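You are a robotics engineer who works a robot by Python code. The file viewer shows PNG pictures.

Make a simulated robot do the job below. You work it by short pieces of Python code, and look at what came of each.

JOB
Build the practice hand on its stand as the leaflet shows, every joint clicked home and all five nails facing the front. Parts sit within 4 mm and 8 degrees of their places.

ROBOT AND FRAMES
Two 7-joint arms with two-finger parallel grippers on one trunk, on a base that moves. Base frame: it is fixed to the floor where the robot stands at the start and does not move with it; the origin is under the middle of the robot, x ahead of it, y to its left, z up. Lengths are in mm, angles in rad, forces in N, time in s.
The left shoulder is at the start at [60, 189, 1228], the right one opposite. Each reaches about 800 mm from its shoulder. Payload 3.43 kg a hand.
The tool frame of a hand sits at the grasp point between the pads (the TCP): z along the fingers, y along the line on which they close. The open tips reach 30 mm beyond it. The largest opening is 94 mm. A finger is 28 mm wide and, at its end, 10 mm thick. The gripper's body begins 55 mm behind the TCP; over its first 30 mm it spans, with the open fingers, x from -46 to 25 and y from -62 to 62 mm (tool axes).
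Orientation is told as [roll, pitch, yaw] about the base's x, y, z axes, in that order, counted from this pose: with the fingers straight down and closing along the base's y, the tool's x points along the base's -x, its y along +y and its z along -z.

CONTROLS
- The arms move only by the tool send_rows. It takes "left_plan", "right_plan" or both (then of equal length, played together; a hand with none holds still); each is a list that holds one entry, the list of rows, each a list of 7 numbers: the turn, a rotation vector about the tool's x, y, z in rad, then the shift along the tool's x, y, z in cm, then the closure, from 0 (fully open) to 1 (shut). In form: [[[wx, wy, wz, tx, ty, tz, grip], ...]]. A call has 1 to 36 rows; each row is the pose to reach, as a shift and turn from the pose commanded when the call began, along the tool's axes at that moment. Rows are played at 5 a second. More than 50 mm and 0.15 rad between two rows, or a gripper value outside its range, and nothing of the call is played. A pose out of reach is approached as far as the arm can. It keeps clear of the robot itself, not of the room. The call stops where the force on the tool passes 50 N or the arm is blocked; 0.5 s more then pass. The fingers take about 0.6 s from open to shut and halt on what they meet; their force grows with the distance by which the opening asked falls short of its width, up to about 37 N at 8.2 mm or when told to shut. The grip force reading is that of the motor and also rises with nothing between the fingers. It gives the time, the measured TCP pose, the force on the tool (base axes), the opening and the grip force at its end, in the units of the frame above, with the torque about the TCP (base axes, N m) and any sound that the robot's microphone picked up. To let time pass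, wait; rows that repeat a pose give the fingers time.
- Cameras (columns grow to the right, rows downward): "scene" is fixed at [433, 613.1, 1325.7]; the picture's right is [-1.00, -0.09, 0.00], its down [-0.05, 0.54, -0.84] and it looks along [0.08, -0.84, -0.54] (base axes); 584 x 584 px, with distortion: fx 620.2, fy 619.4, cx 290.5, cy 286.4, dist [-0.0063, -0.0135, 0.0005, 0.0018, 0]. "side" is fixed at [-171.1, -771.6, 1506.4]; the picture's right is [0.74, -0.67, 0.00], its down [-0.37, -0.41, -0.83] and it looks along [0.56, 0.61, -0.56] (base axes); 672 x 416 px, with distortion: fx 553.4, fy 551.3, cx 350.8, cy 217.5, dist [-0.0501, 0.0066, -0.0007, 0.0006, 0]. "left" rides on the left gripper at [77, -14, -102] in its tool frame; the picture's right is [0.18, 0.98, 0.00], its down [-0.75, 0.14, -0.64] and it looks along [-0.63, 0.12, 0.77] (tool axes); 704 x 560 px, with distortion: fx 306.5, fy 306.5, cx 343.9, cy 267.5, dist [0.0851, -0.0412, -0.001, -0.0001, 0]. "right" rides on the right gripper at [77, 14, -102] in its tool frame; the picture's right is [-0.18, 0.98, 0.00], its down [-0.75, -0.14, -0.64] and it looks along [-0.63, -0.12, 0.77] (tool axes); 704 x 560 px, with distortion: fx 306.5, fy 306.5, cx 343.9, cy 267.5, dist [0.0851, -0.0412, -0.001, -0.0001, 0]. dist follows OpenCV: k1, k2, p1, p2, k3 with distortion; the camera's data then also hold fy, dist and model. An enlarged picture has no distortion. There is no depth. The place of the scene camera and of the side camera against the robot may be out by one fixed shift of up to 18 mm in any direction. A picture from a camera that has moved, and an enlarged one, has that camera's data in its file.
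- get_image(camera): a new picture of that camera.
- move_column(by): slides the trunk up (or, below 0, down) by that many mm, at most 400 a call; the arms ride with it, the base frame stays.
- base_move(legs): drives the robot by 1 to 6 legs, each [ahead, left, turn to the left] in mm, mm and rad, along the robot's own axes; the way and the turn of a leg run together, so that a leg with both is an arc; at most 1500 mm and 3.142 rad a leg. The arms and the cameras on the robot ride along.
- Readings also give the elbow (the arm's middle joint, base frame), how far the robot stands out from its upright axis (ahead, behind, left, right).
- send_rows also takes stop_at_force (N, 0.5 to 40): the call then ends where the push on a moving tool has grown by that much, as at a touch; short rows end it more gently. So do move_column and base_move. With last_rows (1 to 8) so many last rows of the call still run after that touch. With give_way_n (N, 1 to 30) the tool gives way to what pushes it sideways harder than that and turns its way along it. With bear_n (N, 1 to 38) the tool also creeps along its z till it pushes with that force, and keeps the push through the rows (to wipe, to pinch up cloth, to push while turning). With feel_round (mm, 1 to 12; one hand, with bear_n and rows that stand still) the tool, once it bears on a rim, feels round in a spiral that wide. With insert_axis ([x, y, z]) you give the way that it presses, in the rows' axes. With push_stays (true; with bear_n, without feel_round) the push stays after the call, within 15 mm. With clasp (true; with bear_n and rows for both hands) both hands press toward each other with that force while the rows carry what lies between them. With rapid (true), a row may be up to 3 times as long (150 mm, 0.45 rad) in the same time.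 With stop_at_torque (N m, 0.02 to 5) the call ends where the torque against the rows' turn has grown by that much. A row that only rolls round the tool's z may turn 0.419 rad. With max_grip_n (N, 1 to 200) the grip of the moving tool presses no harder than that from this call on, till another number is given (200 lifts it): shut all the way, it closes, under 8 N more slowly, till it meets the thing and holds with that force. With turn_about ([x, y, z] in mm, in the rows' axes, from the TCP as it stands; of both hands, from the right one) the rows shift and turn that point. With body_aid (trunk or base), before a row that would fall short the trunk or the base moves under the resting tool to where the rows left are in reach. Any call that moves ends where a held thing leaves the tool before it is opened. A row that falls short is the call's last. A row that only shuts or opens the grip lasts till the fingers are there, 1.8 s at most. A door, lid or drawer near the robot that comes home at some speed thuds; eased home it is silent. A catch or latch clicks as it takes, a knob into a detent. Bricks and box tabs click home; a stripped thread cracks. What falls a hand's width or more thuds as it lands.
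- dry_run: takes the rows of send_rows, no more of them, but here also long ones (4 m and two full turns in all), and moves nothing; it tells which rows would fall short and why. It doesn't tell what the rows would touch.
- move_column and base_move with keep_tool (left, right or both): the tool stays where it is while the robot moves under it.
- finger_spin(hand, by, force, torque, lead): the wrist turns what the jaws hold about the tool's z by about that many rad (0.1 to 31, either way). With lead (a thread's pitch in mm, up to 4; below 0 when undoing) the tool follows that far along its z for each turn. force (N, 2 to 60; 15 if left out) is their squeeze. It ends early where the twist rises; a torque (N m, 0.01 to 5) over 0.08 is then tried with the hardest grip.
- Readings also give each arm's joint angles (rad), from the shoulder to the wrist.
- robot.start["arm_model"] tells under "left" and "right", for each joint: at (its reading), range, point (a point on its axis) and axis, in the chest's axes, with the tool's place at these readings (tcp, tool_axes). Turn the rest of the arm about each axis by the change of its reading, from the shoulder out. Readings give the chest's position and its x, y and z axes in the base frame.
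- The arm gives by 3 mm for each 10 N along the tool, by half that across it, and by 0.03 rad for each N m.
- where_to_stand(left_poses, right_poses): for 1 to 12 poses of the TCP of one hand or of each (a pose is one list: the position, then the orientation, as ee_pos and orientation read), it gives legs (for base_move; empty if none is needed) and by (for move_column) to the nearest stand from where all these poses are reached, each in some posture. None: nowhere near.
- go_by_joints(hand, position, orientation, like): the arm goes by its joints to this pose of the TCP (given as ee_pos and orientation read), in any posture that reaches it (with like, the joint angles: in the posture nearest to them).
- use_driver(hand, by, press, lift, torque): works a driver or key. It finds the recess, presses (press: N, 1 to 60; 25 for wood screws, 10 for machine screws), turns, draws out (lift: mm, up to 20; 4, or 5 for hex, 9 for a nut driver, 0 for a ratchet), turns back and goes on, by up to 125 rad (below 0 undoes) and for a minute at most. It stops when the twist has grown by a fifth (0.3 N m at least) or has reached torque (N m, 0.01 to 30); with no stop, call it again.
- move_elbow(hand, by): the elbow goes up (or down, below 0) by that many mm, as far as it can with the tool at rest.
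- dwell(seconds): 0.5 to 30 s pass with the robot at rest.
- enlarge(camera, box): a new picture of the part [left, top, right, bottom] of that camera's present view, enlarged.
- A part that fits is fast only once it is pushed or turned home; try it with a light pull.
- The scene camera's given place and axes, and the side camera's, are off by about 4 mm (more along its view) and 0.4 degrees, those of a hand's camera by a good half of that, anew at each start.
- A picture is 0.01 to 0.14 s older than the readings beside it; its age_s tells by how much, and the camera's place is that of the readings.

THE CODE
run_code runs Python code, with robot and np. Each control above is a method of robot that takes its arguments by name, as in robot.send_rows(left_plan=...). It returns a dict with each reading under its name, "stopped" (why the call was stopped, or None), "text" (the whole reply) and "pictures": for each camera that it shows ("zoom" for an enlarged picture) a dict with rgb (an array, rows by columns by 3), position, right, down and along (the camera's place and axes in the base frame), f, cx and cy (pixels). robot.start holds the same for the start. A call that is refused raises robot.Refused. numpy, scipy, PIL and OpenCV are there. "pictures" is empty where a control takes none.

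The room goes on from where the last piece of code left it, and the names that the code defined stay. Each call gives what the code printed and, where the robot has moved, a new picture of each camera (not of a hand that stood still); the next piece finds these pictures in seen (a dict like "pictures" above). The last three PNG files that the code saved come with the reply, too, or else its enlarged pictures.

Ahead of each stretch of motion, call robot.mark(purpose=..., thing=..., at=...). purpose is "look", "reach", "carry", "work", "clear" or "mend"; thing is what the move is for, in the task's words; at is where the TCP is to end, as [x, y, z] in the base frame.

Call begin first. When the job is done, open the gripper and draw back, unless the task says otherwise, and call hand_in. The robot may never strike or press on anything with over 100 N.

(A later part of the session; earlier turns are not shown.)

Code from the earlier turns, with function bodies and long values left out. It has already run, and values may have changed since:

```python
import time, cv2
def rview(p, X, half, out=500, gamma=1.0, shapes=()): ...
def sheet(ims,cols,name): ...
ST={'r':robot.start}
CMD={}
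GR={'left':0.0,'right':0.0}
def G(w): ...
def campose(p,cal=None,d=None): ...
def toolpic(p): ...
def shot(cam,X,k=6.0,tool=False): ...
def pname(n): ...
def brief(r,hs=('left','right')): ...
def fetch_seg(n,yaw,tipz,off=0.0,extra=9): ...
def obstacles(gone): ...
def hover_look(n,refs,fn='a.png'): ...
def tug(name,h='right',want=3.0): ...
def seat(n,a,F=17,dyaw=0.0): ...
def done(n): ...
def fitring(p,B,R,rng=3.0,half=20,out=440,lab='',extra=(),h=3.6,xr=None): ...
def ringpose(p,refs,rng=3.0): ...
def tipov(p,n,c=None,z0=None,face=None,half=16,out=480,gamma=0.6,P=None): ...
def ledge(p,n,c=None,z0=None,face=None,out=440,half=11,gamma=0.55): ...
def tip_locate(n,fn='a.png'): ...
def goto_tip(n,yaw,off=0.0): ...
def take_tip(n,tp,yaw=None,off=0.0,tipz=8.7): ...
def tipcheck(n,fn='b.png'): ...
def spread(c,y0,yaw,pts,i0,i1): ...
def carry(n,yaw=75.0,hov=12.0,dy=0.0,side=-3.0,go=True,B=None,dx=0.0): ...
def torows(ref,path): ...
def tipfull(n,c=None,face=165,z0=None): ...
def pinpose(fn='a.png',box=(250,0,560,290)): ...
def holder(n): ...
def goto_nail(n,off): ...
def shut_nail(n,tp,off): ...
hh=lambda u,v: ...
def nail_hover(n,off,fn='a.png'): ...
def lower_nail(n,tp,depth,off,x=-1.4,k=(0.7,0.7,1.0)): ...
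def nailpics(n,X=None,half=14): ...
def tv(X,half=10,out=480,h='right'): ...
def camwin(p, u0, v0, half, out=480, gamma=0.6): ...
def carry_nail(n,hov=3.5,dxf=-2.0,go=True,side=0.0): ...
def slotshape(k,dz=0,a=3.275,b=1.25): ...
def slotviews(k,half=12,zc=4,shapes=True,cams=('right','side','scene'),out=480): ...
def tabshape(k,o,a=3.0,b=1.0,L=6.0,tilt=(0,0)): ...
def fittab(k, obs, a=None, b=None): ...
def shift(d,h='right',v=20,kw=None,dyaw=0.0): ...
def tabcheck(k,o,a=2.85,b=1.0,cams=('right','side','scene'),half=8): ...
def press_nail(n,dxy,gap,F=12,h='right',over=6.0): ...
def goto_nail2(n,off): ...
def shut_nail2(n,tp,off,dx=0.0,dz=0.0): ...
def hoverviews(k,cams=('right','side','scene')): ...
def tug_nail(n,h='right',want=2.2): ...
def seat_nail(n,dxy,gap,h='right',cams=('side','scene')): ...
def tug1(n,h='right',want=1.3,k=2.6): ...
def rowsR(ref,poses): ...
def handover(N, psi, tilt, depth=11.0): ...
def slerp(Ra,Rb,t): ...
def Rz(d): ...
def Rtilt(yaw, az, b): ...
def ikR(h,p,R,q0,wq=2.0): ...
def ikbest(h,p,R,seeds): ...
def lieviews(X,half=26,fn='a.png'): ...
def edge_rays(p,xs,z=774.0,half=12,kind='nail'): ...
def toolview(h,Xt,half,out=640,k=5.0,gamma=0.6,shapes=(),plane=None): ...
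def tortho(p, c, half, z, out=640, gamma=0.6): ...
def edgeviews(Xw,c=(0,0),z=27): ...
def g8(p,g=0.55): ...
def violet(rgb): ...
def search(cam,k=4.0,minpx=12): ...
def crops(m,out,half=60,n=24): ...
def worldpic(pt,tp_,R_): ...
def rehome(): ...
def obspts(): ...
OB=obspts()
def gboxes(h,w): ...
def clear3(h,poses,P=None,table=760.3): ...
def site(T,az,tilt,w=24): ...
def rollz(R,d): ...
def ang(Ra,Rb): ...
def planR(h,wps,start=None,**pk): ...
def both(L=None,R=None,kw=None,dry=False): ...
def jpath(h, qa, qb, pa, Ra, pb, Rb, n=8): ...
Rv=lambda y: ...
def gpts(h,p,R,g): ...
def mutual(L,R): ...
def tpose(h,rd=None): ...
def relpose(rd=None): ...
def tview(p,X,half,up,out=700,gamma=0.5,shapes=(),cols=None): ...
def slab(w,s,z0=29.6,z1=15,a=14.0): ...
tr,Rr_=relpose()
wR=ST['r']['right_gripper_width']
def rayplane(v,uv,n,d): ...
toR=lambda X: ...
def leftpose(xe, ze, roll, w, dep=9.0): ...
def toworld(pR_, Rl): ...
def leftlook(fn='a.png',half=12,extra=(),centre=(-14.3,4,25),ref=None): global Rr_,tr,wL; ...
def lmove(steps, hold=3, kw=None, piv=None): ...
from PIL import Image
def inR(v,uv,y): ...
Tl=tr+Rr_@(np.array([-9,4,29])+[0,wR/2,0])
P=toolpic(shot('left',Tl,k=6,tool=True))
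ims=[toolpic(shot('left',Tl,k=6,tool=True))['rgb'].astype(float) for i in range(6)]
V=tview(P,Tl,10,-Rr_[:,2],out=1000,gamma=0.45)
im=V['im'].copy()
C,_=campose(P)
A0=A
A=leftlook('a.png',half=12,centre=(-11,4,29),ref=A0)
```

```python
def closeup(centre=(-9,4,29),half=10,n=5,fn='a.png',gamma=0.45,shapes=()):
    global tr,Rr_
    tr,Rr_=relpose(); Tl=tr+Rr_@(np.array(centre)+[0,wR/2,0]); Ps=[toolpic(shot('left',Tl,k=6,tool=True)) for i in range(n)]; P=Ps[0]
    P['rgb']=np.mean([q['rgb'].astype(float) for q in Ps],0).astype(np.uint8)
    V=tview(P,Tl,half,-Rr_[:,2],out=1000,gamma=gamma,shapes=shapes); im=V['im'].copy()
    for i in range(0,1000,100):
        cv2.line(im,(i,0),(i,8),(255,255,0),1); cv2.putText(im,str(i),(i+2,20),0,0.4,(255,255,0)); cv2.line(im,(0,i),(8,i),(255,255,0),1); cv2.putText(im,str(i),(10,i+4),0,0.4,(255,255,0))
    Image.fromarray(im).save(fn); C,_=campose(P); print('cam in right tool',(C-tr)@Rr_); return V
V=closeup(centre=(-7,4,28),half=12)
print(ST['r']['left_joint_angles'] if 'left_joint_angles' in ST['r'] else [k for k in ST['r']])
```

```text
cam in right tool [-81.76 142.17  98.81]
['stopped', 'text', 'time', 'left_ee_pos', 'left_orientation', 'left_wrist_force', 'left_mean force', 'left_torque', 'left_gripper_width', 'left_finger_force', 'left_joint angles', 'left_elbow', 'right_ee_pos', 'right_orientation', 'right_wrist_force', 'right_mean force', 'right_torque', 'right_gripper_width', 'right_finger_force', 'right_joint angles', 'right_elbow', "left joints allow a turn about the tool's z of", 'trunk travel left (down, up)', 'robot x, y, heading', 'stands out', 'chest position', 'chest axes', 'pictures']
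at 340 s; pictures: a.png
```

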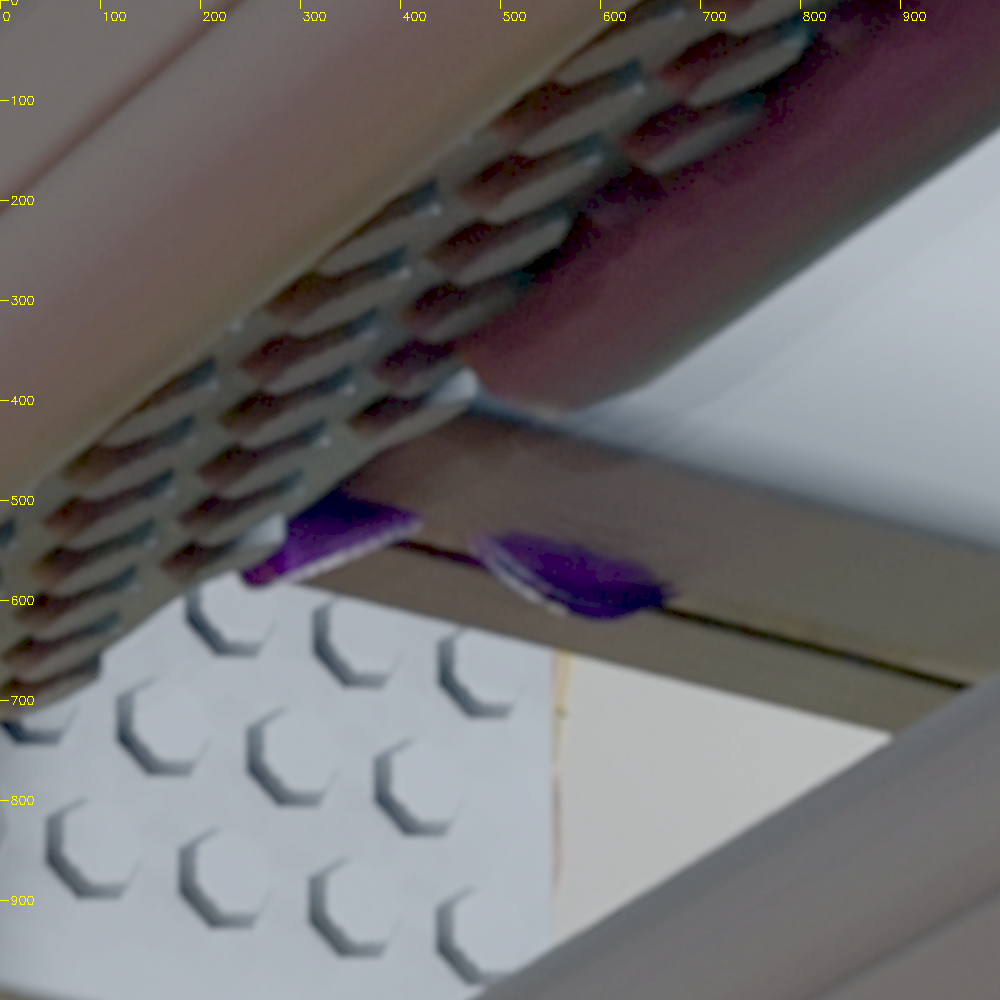

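```python
for nm,uv,y in [('pad bottom edge inner a',(350,600),0.65),('pad bottom edge inner b',(850,724),0.65),('seam a',(440,552),3.4),('seam b',(900,668),3.4),
                ('tab bot near',(283,573),4.7),('tab bot far',(250,584),2.7),('tab edge at end',(422,518),4.7),('blade a',(475,540),4.7),('blade low',(610,617),4.7),('blade b',(672,595),4.7)]:
    print(nm,inR(V,uv,y))
print(ST['r']['left_joint angles'],ST['r']["left joints allow a turn about the tool's z of"], ST['r']['right_joint angles'])
print(CMD, tpose('left'), tpose('right'))
```

```text
pad bottom edge inner a [-9.22  0.65 29.83]
pad bottom edge inner b [ 5.21  0.65 29.83]
seam a [-8.31  3.4  29.45]
seam b [ 4.89  3.4  29.43]
tab bot near [-13.29   4.7   31.73]
tab bot far [-13.07   2.7   31.16]
tab edge at end [-9.56  4.7  29.4 ]
blade a [-8.11  4.7  29.62]
blade low [-4.35  4.7  30.75]
blade b [-2.59  4.7  29.74]
[0.515, 1.011, 0.887, 0.953, -1.908, -1.307, -0.757] [2.443, -3.84] [-0.579, 0.869, 0.494, 1.138, 0.599, 0.609, -0.171]
{'left': (array([569.93, 237.74, 896.73]), array([[ 0.79,  0.56,  0.25],
       [ 0.4 , -0.15, -0.91],
       [-0.47,  0.81, -0.34]])), 'right': (array([562.29, 183.52, 923.02]), array([[-0.97, -0.24, -0.09],
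       [-0.26,  0.91,  0.33],
       [ 0.  ,  0.34, -0.94]]))} (array([570.4, 240.6, 894.7]), array([[ 0.79,  0.56,  0.25],
       [ 0.39, -0.15, -0.91],
       [-0.47,  0.81, -0.34]])) (array([562.5, 185.8, 925.3]), array([[-0.97, -0.24, -0.09],
       [-0.26,  0.91,  0.33],
       [ 0.  ,  0.34, -0.94]]))
at 340 s; pictures: none, as the robot has not moved
```

```python
pR0,RR0=CMD['right']; RR2=RR0@Rz(-90); print(RR2[:,0],-RR0[:,1])
RLrel=np.array([[0,0,-1],[0,1,0],[1,0,0.]]).T
for dsh in ([0,0,0],[0,15,0],[10,20,0]):
    pR2=pR0+np.array(dsh,float); RL2=RR2@RLrel; pL2=pR2+RR2@np.array([-37.0,wR/2+3.7,47.6])
    pL0,RL0=CMD['left']; dn=RR0[:,2]
    Lw=[(pL0+dn*12+RR0[:,1]*3,RL0,GR['left']),((pL0+pL2)/2+dn*17,slerp(RL0,RL2,0.5),GR['left']),(pL2+dn*9,RL2,GR['left']),(pL2,RL2,GR['left'],30)]
    L=planR('left',Lw,v=70,w=40.); n=len(L)
    s=np.clip((np.arange(1,n+1)-2)/(n-5),0,1); s=s*s*(3-2*s)*0.5+s*0.5
    R=[(pR0+(pR2-pR0)*u,slerp(RR0,RR2,u),GR['right']) for u in s]
    print(dsh,n,both(L,R,dry=True)); print(clear3('right',R)); print(clear3('left',L)); print(mutual(L,R))
```

```text
[ 0.24 -0.91 -0.34] [ 0.24 -0.91 -0.34]
[0, 0, 0] 19 every row is in reach
{'tip': (98.1, 2, ''), 'fing': (81.7, 0, ''), 'body': (47.5, 1, ''), 'box': (110.6, 0, ''), 'wrist': (57.4, 2, ''), 'cam': (2.9, 12, '')}
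{'tip': (86.7, 9, 'table'), 'fing': (92.1, 8, 'table'), 'body': (75.3, 7, 'table'), 'box': (89.2, 12, 'table'), 'wrist': (88.3, 10, 'table'), 'cam': (60.1, 0, 'table')}
{'tip': (1.4, 1), 'fing': (11.0, 6), 'body': (51.3, 0), 'box': (68.0, 0), 'wrist': (91.0, 0), 'cam': (59.0, 14)}
[0, 15, 0] 19 every row is in reach
{'tip': (98.3, 1, ''), 'fing': (81.7, 0, ''), 'body': (47.5, 1, ''), 'box': (110.6, 0, ''), 'wrist': (57.9, 2, ''), 'cam': (11.5, 12, '')}
{'tip': (86.7, 9, 'table'), 'fing': (92.1, 8, 'table'), 'body': (75.3, 7, 'table'), 'box': (89.2, 12, 'table'), 'wrist': (88.3, 10, 'table'), 'cam': (60.1, 0, 'table')}
{'tip': (1.5, 0), 'fing': (11.3, 8), 'body': (51.4, 0), 'box': (68.1, 0), 'wrist': (91.1, 0), 'cam': (57.8, 14)}
[10, 20, 0] 19 every row is in reach
{'tip': (98.3, 1, ''), 'fing': (81.7, 0, ''), 'body': (47.5, 1, ''), 'box': (110.6, 0, ''), 'wrist': (58.1, 1, ''), 'cam': (15.9, 13, '')}
{'tip': (86.7, 9, 'table'), 'fing': (92.1, 8, 'table'), 'body': (75.3, 7, 'table'), 'box': (89.2, 12, 'table'), 'wrist': (88.3, 10, 'table'), 'cam': (60.1, 0, 'table')}
{'tip': (1.3, 1), 'fing': (11.2, 9), 'body': (51.4, 0), 'box': (68.1, 0), 'wrist': (91.1, 0), 'cam': (57.6, 14)}
at 340 s; pictures: scene, side
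```

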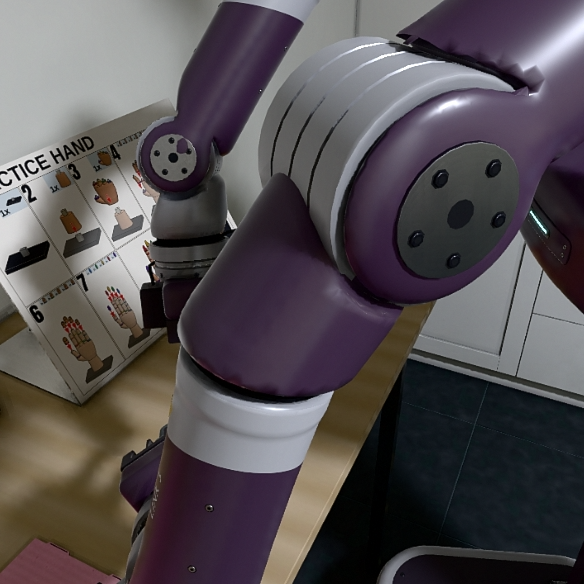

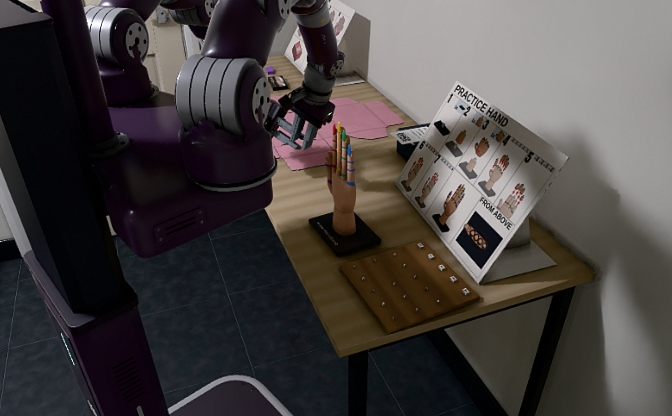

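```python
print(OB.min(0),OB.max(0),len(OB))
def mkplan(dsh):
    pR2=pR0+np.array(dsh,float); RL2=RR2@RLrel; pL2=pR2+RR2@np.array([-37.0,wR/2+3.7,47.6])
    pL0,RL0=CMD['left']; dn=RR0[:,2]; n=22
    t=np.arange(1,n+1)/n; sm=lambda x:(lambda u:u*u*(3-2*u)*0.6+0.4*u)(np.clip(x,0,1))
    ush=sm(t/0.55); ur=sm((t-0.12)/0.76); ul=sm((t-0.08)/0.8); dip=np.interp(t,[0,0.14,0.3,0.7,0.86,1],[0,11,16,16,7,0])
    R=[(pR0+np.array(dsh)*a,slerp(RR0,RR2,b),GR['right']) for a,b in zip(ush,ur)]
    rel0=pL0-pR0; rel2=pL2-pR2
    L=[(r_[0]+rel0+(rel2-rel0)*b+dn*d,slerp(RL0,RL2,c),GR['left']) for r_,b,c,d in zip(R,ur,ul,dip)]
    return L,R
for dsh in ([10,40,0],[20,45,0],[25,35,0],[10,55,0]):
    L,R=mkplan(dsh)
    print(dsh,len(L),max(ang(a[1],b[1]) for a,b in zip(L[:-1],L[1:])))
    try: print(both(L,R,dry=True))
    except Exception as e: print(e)
    print(clear3('right',R)); print(clear3('left',L)); print(mutual(L[2:-2],R[2:-2]))
```

```text
[ 492.53 -376.9   760.  ] [ 881.62   64.   1031.92] 5292
[10, 40, 0] 22 8.87647580837909
every row is in reach
{'tip': (100.1, 0, ''), 'fing': (83.5, 0, ''), 'body': (49.1, 0, ''), 'box': (112.3, 0, ''), 'wrist': (59.8, 0, ''), 'cam': (26.2, 16, '')}
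{'tip': (85.8, 11, 'table'), 'fing': (91.4, 11, 'table'), 'body': (74.8, 9, 'table'), 'box': (85.9, 14, 'table'), 'wrist': (87.2, 12, 'table'), 'cam': (60.0, 1, 'table')}
{'tip': (1.8, 1), 'fing': (10.4, 3), 'body': (51.5, 0), 'box': (66.6, 0), 'wrist': (90.9, 0), 'cam': (56.6, 14)}
[20, 45, 0] 22 8.87647580837909
every row is in reach
{'tip': (100.4, 0, ''), 'fing': (83.8, 0, ''), 'body': (49.5, 0, ''), 'box': (112.7, 0, ''), 'wrist': (60.2, 0, ''), 'cam': (33.5, 16, '')}
{'tip': (85.8, 11, 'table'), 'fing': (91.4, 11, 'table'), 'body': (74.8, 9, 'table'), 'box': (85.9, 14, 'table'), 'wrist': (87.2, 12, 'table'), 'cam': (60.0, 1, 'table')}
{'tip': (1.8, 1), 'fing': (10.4, 3), 'body': (51.5, 0), 'box': (66.6, 0), 'wrist': (90.9, 0), 'cam': (56.6, 14)}
[25, 35, 0] 22 8.87647580837909
every row is in reach
{'tip': (100.0, 0, ''), 'fing': (83.4, 0, ''), 'body': (49.2, 0, ''), 'box': (112.5, 0, ''), 'wrist': (59.8, 0, ''), 'cam': (27.2, 15, '')}
{'tip': (85.8, 11, 'table'), 'fing': (91.4, 11, 'table'), 'body': (74.8, 9, 'table'), 'box': (85.9, 14, 'table'), 'wrist': (87.2, 12, 'table'), 'cam': (60.0, 1, 'table')}
{'tip': (1.8, 1), 'fing': (10.4, 3), 'body': (51.5, 0), 'box': (66.6, 0), 'wrist': (90.9, 0), 'cam': (56.6, 14)}
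[10, 55, 0] 22 8.87647580837909
every row is in reach
{'tip': (100.7, 0, ''), 'fing': (84.1, 0, ''), 'body': (49.7, 0, ''), 'box': (112.9, 0, ''), 'wrist': (60.4, 0, ''), 'cam': (39.1, 17, '')}
{'tip': (85.8, 11, 'table'), 'fing': (91.4, 11, 'table'), 'body': (74.8, 9, 'table'), 'box': (85.9, 14, 'table'), 'wrist': (87.2, 12, 'table'), 'cam': (60.0, 1, 'table')}
{'tip': (1.8, 1), 'fing': (10.4, 3), 'body': (51.5, 0), 'box': (66.6, 0), 'wrist': (90.9, 0), 'cam': (56.6, 14)}
at 340 s; pictures: scene, side
```

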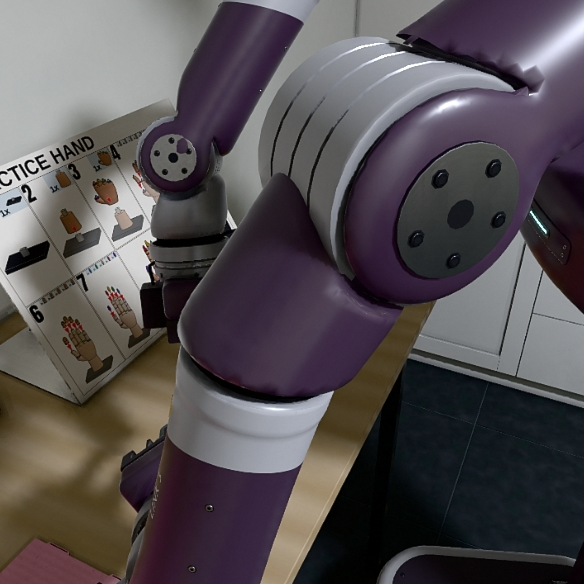

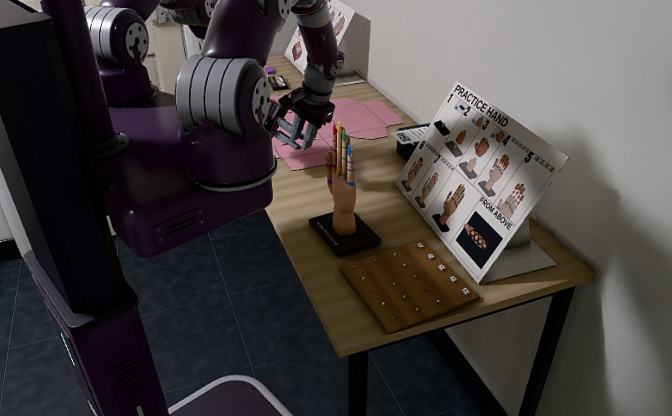

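```python
def mkplan(dsh,n=25):
    pR2=pR0+np.array(dsh,float); RL2=RR2@RLrel; pL2=pR2+RR2@np.array([-37.0,wR/2+3.7,48.1])
    pL0,RL0=CMD['left']; dn=RR0[:,2]
    t=np.arange(1,n+1)/n; sm=lambda x:(lambda u:u*u*(3-2*u)*0.5+0.5*u)(np.clip(x,0,1))
    ush=sm((t-0.04)/0.55); ur=sm((t-0.14)/0.74); ul=sm((t-0.12)/0.76); dip=np.interp(t,[0,0.12,0.26,0.66,0.86,1],[0,11,20,18,7,0]); side=np.interp(t,[0,0.1,0.25,0.5,1],[0,6,7,0,0])
    R=[(pR0+np.array(dsh)*a,slerp(RR0,RR2,b),GR['right']) for a,b in zip(ush,ur)]
    rel0=pL0-pR0; rel2=pL2-pR2
    L=[(r_[0]+rel0+(rel2-rel0)*b+dn*d-RR0[:,0]*s_,slerp(RL0,RL2,c),GR['left']) for r_,b,c,d,s_ in zip(R,ur,ul,dip,side)]
    return L,R
L,R=mkplan([18,47,0])
print(max(ang(a[1],b[1]) for a,b in zip(L[:-1],L[1:])), both(L,R,dry=True))
print([mutual([l],[r_])['tip'][0] for l,r_ in zip(L,R)]); print(clear3('right',R)); print(mutual(L,R))
```

```text
7.90793850449771 every row is in reach
[1.8, 5.7, 8.7, 9.1, 8.8, 10.1, 11.6, 13.0, 14.5, 14.8, 14.1, 12.3, 10.5, 10.4, 11.0, 12.0, 12.4, 11.9, 12.2, 12.0, 11.0, 9.7, 7.8, 5.8, 3.9]
{'tip': (98.3, 0, ''), 'fing': (81.7, 0, ''), 'body': (47.5, 0, ''), 'box': (110.6, 0, ''), 'wrist': (58.1, 0, ''), 'cam': (34.2, 18, '')}
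{'tip': (1.8, 0), 'fing': (12.3, 13), 'body': (47.3, 0), 'box': (65.5, 0), 'wrist': (87.5, 0), 'cam': (56.6, 18)}
at 340 s; pictures: scene, side
```

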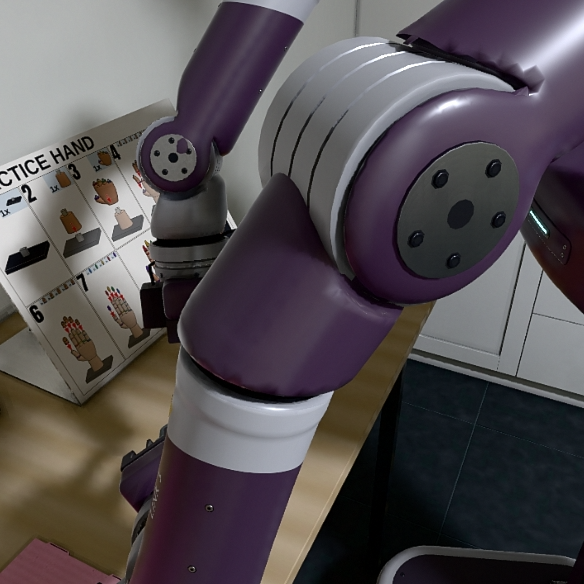

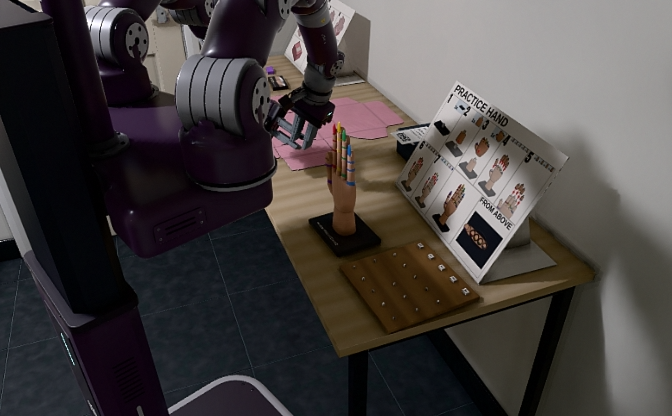

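```python
L=[(p,R_,G(10) if i>8 else g) for i,(p,R_,g) in enumerate(L)]
robot.mark(purpose='mend',thing=pname('Np'),at=[float(v) for v in L[-1][0]])
r=both(L,R)
tr,Rr_=relpose(); print('left TCP in right frame',(-tr)@Rr_-[0,wR/2,0]); print(Rr_)
V=closeup(centre=(-13,4,31),half=14)
```

```text
left rows 25 err [ 1.51  2.2  -1.88] rot 0.39
right rows 25 err [1.31 0.48 2.38] rot 0.33
  t 345.3 left [552.9 278.  888.6] [  0.69  70.13 105.37] F [0.  0.6 0.2] w 8.8 gf 0.1
  t 345.3 right [581.6 231.  925.4] [  0.   -20.05 104.68] F [0.8 0.1 0.4] w 25.0 gf 0.0
left TCP in right frame [-36.92   3.35  52.65]
[[-0. -0. -1.]
 [-0.  1. -0.]
 [ 1.  0. -0.]]
cam in right tool [-141.36    0.01  -25.95]
at 345 s; pictures: scene, right, left, side, a.png
```

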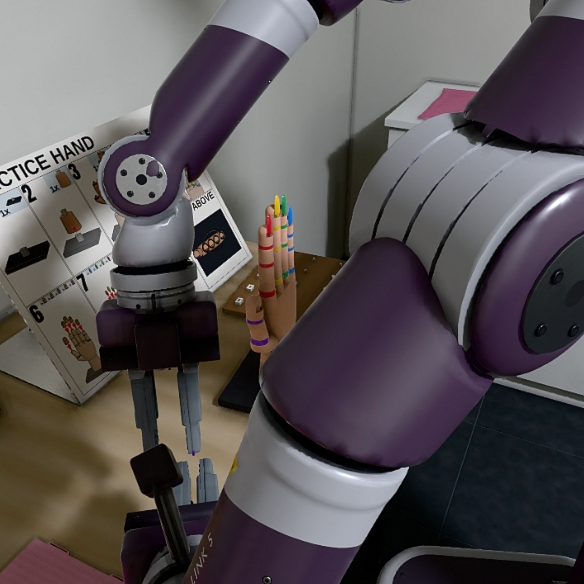

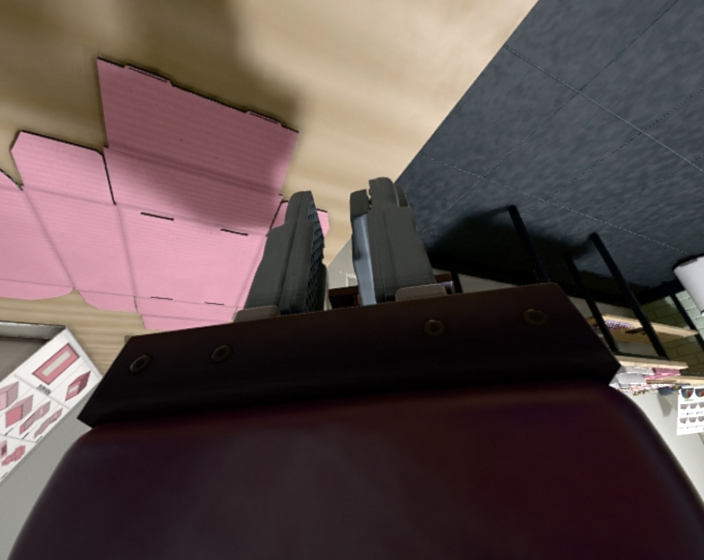

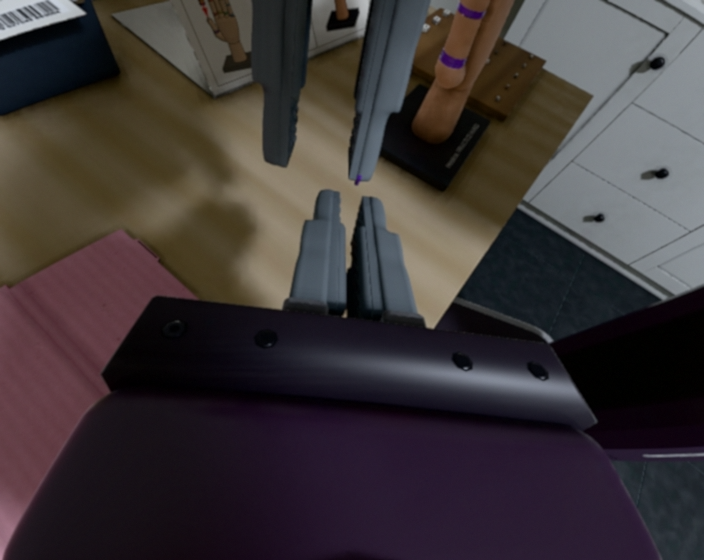

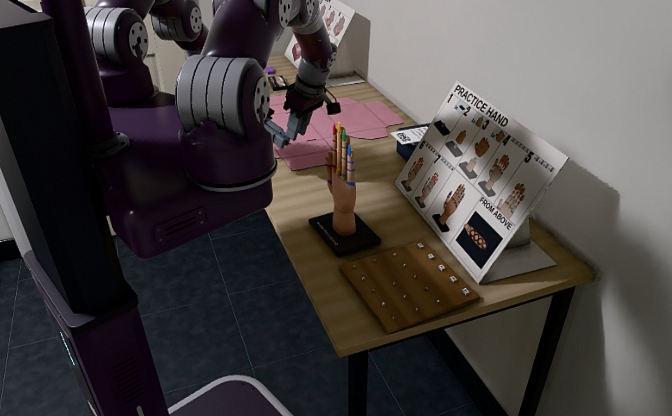

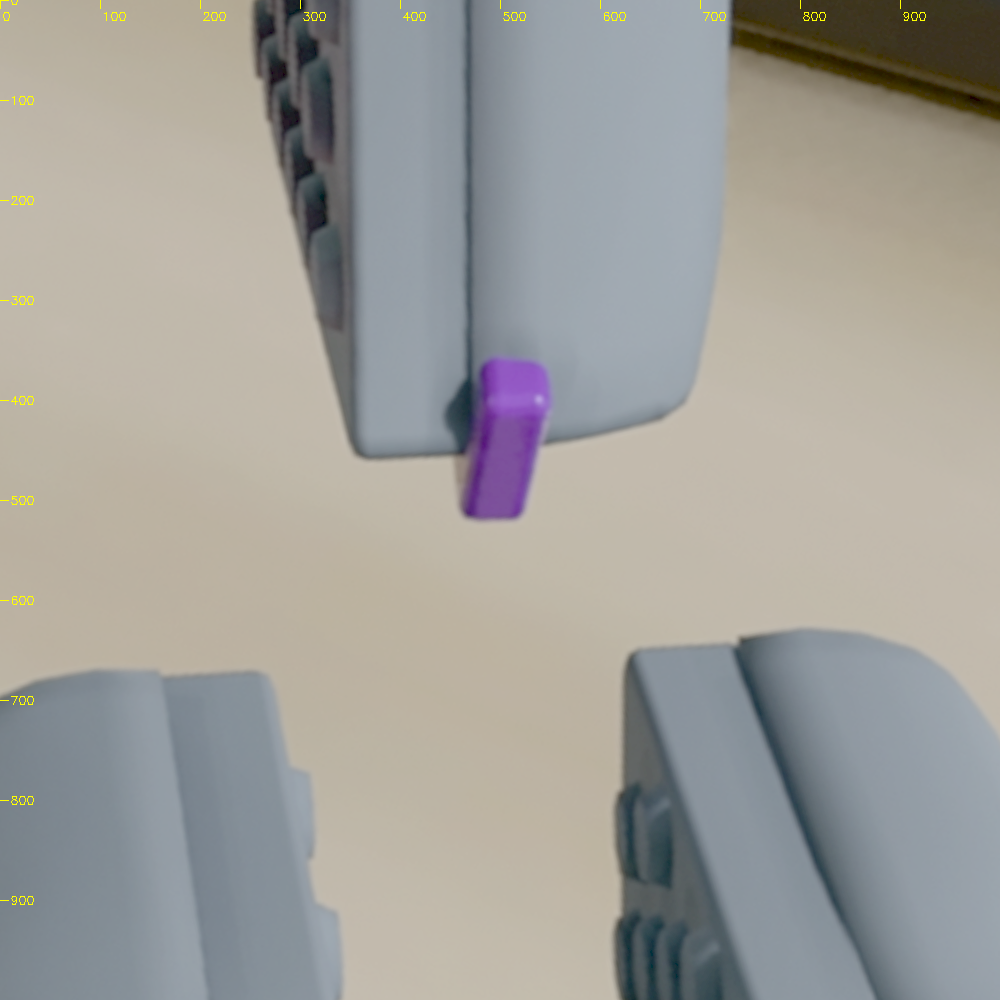

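```python
def inL(v,uv,z): return rayplane(v,uv,[0,0,1],z)
tr,Rr_=relpose()
zc=(tr+Rr_@np.array([-13.2,wR/2+3.7,31.2]))[2]; print('z of corner in left tool',zc)
print('tab bottom',inL(V,(491,519),zc),' tab top corner',inL(V,(514,402),zc-2.6))
print('right pad corner',inL(V,(356,457),zc-0.8), 'expected',tr+Rr_@np.array([-14,wR/2+0.65,29.6]))
print('own pad corners',inL(V,(272,673),29.6),inL(V,(627,652),29.6))
pr_,Rr=tpose('right'); X=pr_+Rr@np.array([-13,wR/2+4,33])
vs=[rview(shot(c,X),X,30,out=700,gamma=0.6) for c in('side','scene')]
sheet(vs,2,'a.png')
```

```text
z of corner in left tool 23.79209452029295
tab bottom [21.1   0.44 23.79]  tab top corner [25.72  0.76 21.19]
right pad corner [23.56 -3.4  22.99] expected [22.99 -2.63 23.  ]
own pad corners [13.89 -5.37 29.6 ] [13.89  5.21 29.6 ]
at 345 s; pictures: a.png
```

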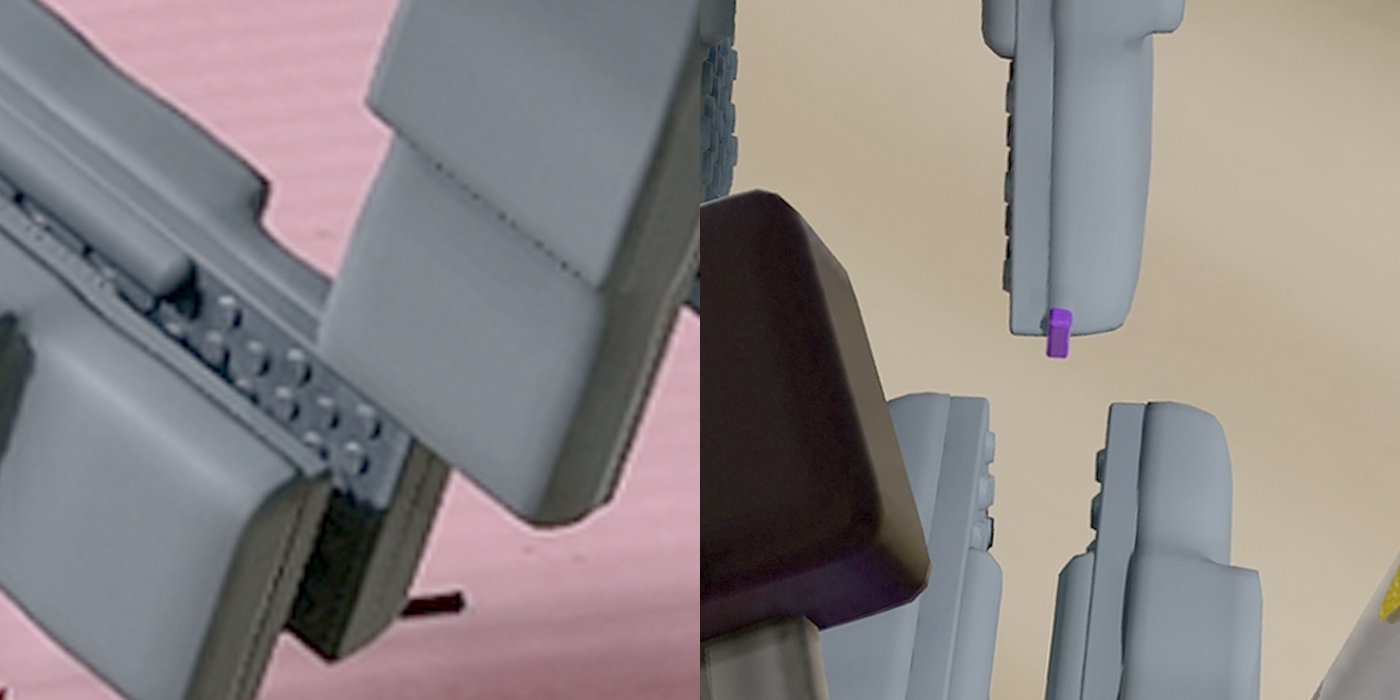

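```python
def lgo(steps,hold=2,kw=None):
    # steps: cumulative (dx,dy,dz in the right tool's axes[, grip])
    p0,R0_=CMD['left']; Rr=CMD['right'][1]
    P=[(p0+Rr@np.array(s[:3],float),R0_,GR['left'] if len(s)<4 else s[3]) for s in steps]
    r=both(P+[P[-1]]*hold,kw=kw); Rt=tpose('right')[1]; t_,R_=relpose()
    print('   F on left in right axes',Rt.T@np.array(r['left_wrist_force']),' on right',Rt.T@np.array(r['right_wrist_force']),'stopped',r['stopped'],'left TCP in right',(-t_)@R_-[0,wR/2,0]); return r
r=lgo([(0,0.3,-2.5),(0,0.5,-5),(0,0.5,-7),(0,0.5,-8.3),(0,0.5,-9.1)],hold=2)
V=closeup(centre=(-13,4,30),half=10)
```

```text
left rows 7 err [-0.21  2.04 -3.53] rot 0.4
  t 346.8 left [551.5 274.7 895.5] [  0.8   70.19 105.54] F [-0.4  0.5 -0.6] w 8.8 gf 0.1
   F on left in right axes [-0.34  0.26  0.76]  on right [ 0.3  -0.56  0.1 ] stopped None left TCP in right [-36.69   5.42  45.22]
cam in right tool [-141.22    2.08  -33.26]
at 347 s; pictures: scene, left, side, a.png
```

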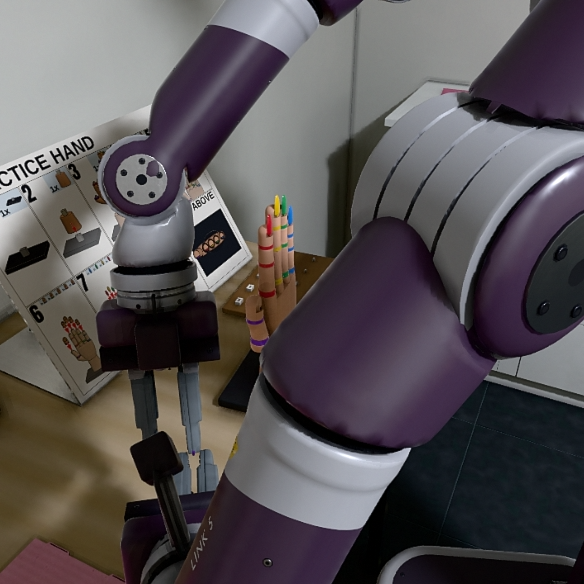

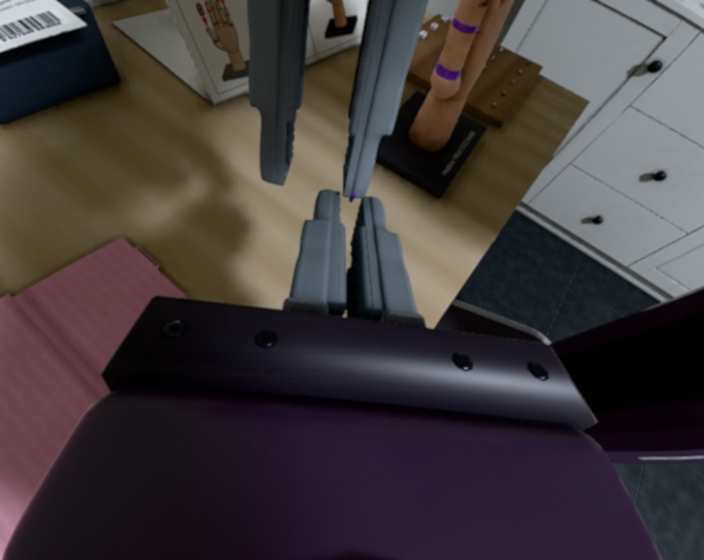

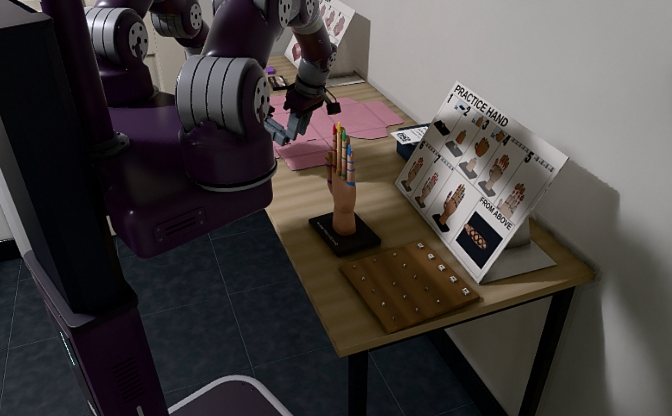

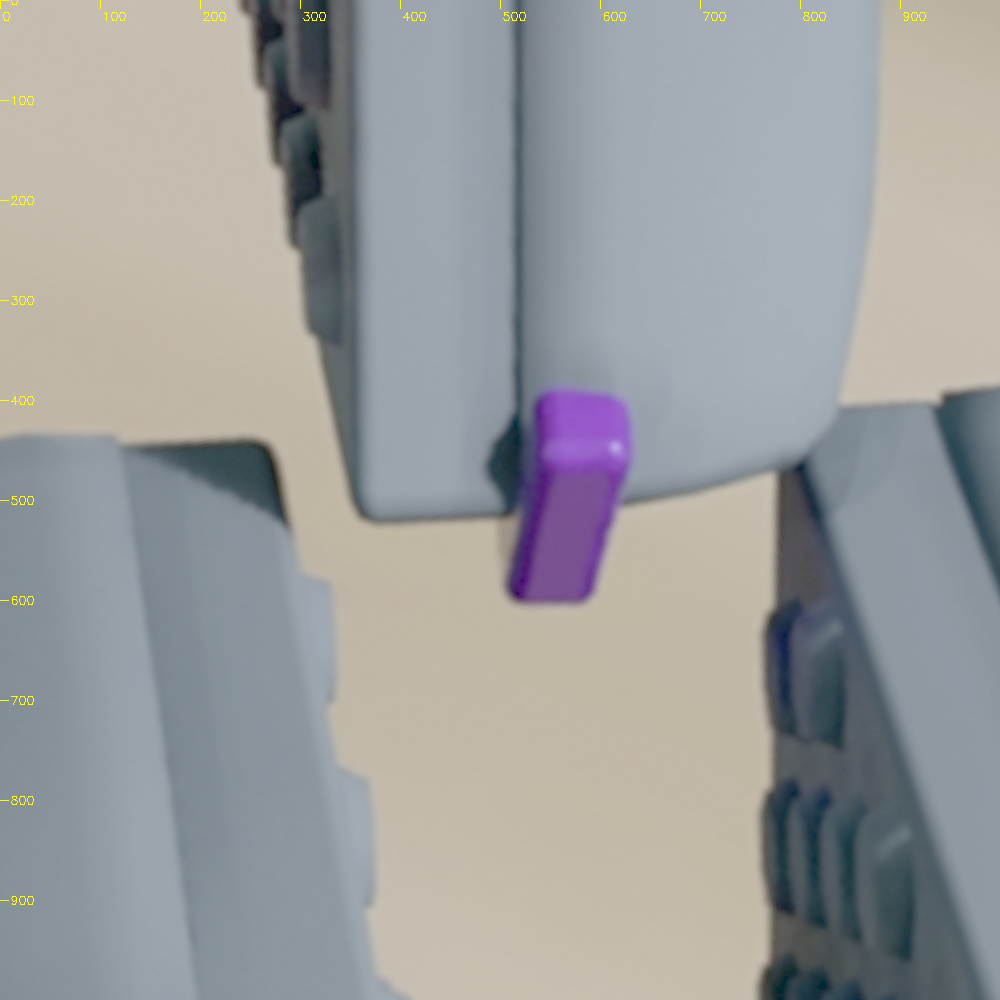

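```python
tr,Rr_=relpose()
zc=(tr+Rr_@np.array([-13.2,wR/2+3.7,31.2]))[2]; print('z of corner in left tool',zc)
print('tab bottom',inL(V,(549,603),zc),' tab top corner',inL(V,(583,452),zc-2.6))
print('right pad corner',inL(V,(358,521),zc-0.8), 'expected',tr+Rr_@np.array([-14,wR/2+0.65,29.6]))
print('own pad corners',inL(V,(274,442),29.6),inL(V,(780,410),29.6))
```

```text
z of corner in left tool 23.549697243251345
tab bottom [12.86 -0.38 23.55]  tab top corner [17.48 -0.02 20.95]
right pad corner [15.34 -4.29 22.75] expected [15.55 -4.69 22.76]
own pad corners [13.84 -5.41 29.6 ] [13.96  5.2  29.6 ]
at 347 s; pictures: none, as the robot has not moved
```

```python
r=lgo([(0,-0.4,-1.0),(0,-0.4,-1.7)],hold=1)
V=closeup(centre=(-13,4,30),half=10,fn='b.png',n=2)
t_,R_=relpose(); q=(-t_)@R_-[0,wR/2,0]
if q[2]<44.0 and abs(q[1]-5.1)<0.9:
    r=lgo([(0,0,0,1.0)],hold=3,kw=dict(max_grip_n=14))
    V=closeup(centre=(-13,4,30),half=10,n=2)
```

```text
left rows 3 err [ 0.35  2.1  -4.62] rot 0.37
  t 347.5 left [552.6 274.3 896. ] [  0.8   70.19 105.6 ] F [-0.5  1.4 -2.7] w 8.8 gf 0.1
   F on left in right axes [-0.46  0.12  3.04]  on right [ 0.81 -0.58 -2.75] stopped None left TCP in right [-36.32   4.48  45.92]
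cam in right tool [-140.92    1.3   -32.49]
at 348 s; pictures: scene, side, b.png
```

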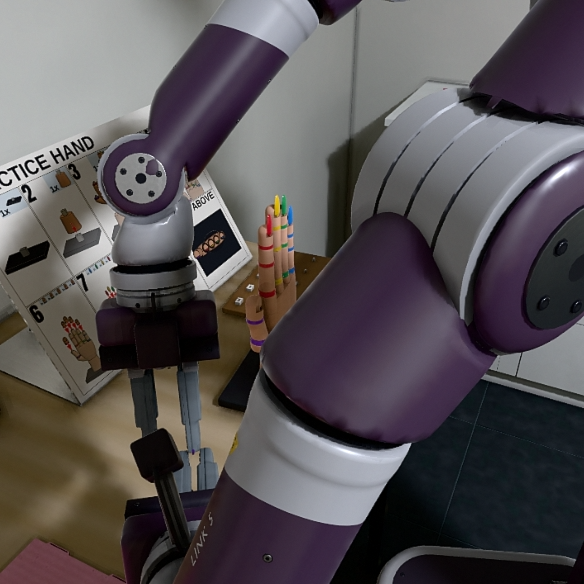

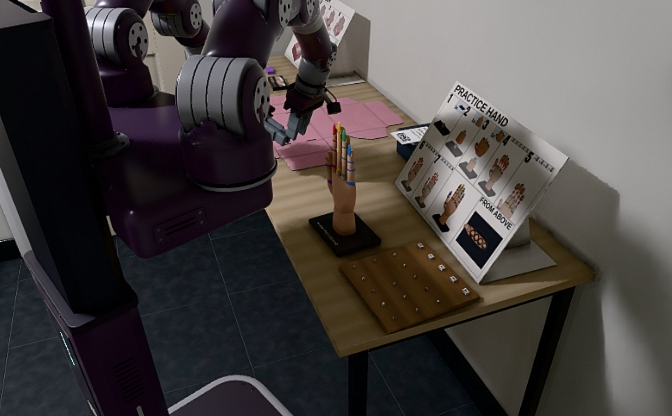

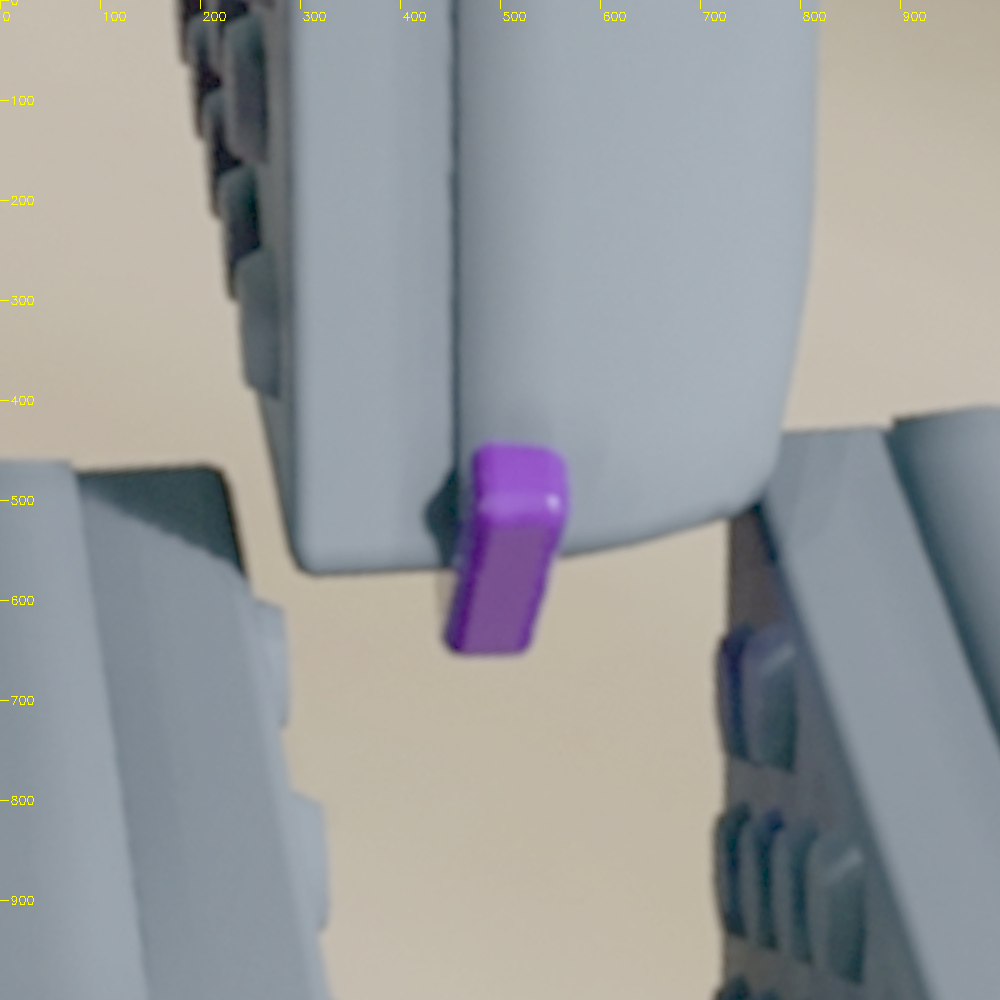

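```python
r=lgo([(0,-0.3,0.6),(0,-0.3,0.6,1.0)],hold=3,kw=dict(max_grip_n=14))
V=closeup(centre=(-13,4,30),half=10,n=2)
```

```text
left rows 5 err [ 0.82  1.92 -3.76] rot 0.22
  t 348.6 left [553.3 274.4 896.3] [  0.17  70.07 104.97] F [-0.6  1.   0.3] w 0.4 gf 37.2
   F on left in right axes [-1.15  0.33  0.1 ]  on right [-1.4  -0.73 -2.58] stopped None left TCP in right [-35.99   4.05  45.9 ]
cam in right tool [-140.44    1.23  -32.78]
at 349 s; pictures: scene, left, side, a.png
```

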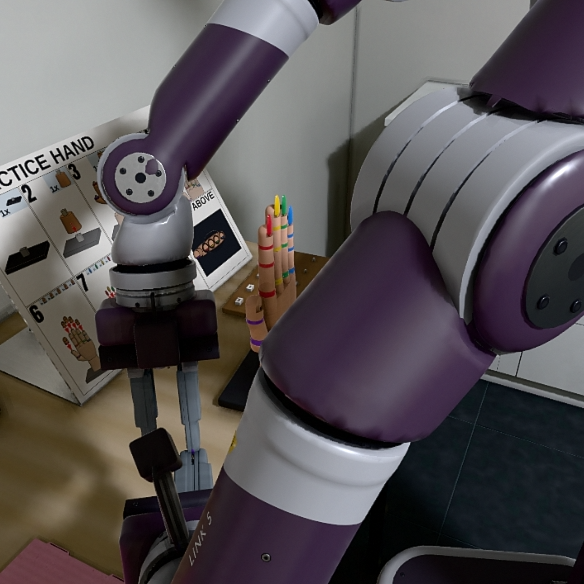

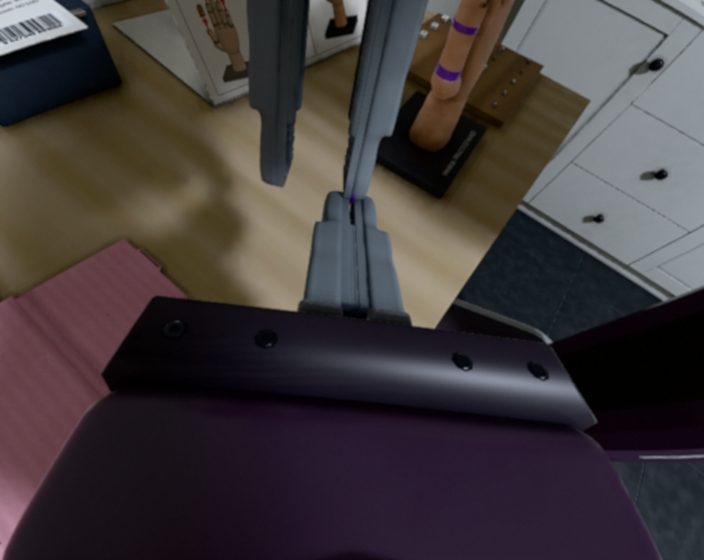

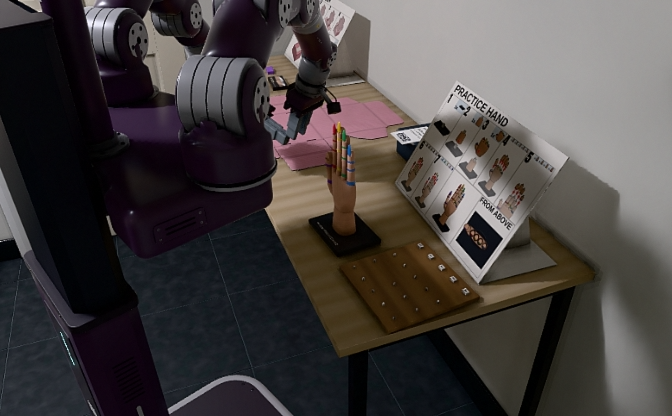

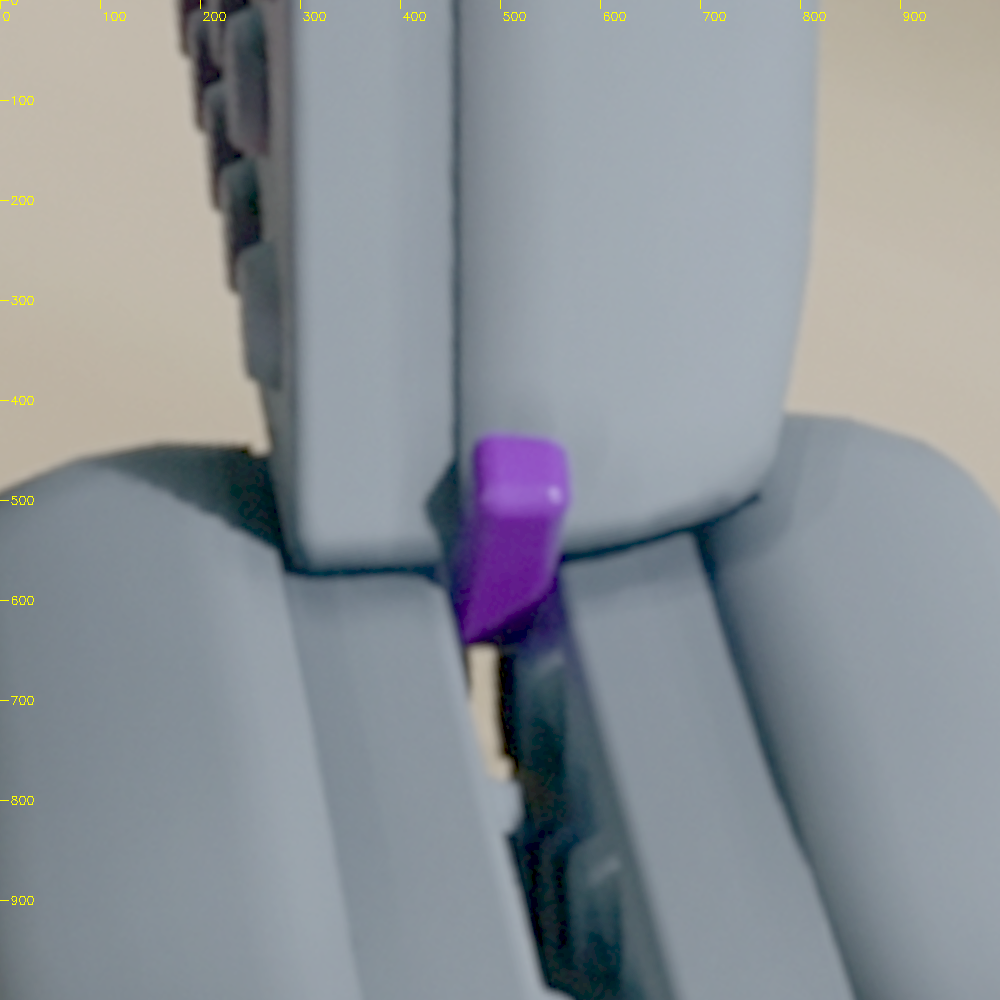

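```python
r=lgo([(0.32*i,0,0.6*i) for i in range(1,13)],hold=3)
V=closeup(centre=(-11,4,32),half=10,n=2)
```

```text
left rows 15 err [-0.28  1.93 -0.28] rot 0.86
  t 351.7 left [552.5 273.3 891.7] [ -0.11  70.7  104.39] F [-3.7  0.2  8.6] w 0.4 gf 36.9
   F on left in right axes [-3.97  3.47 -7.74]  on right [ 3.97 -3.34  7.53] stopped None left TCP in right [-36.33   4.6   43.97]
cam in right tool [-140.69    0.37  -34.55]
at 352 s; pictures: scene, right, left, side, a.png
```

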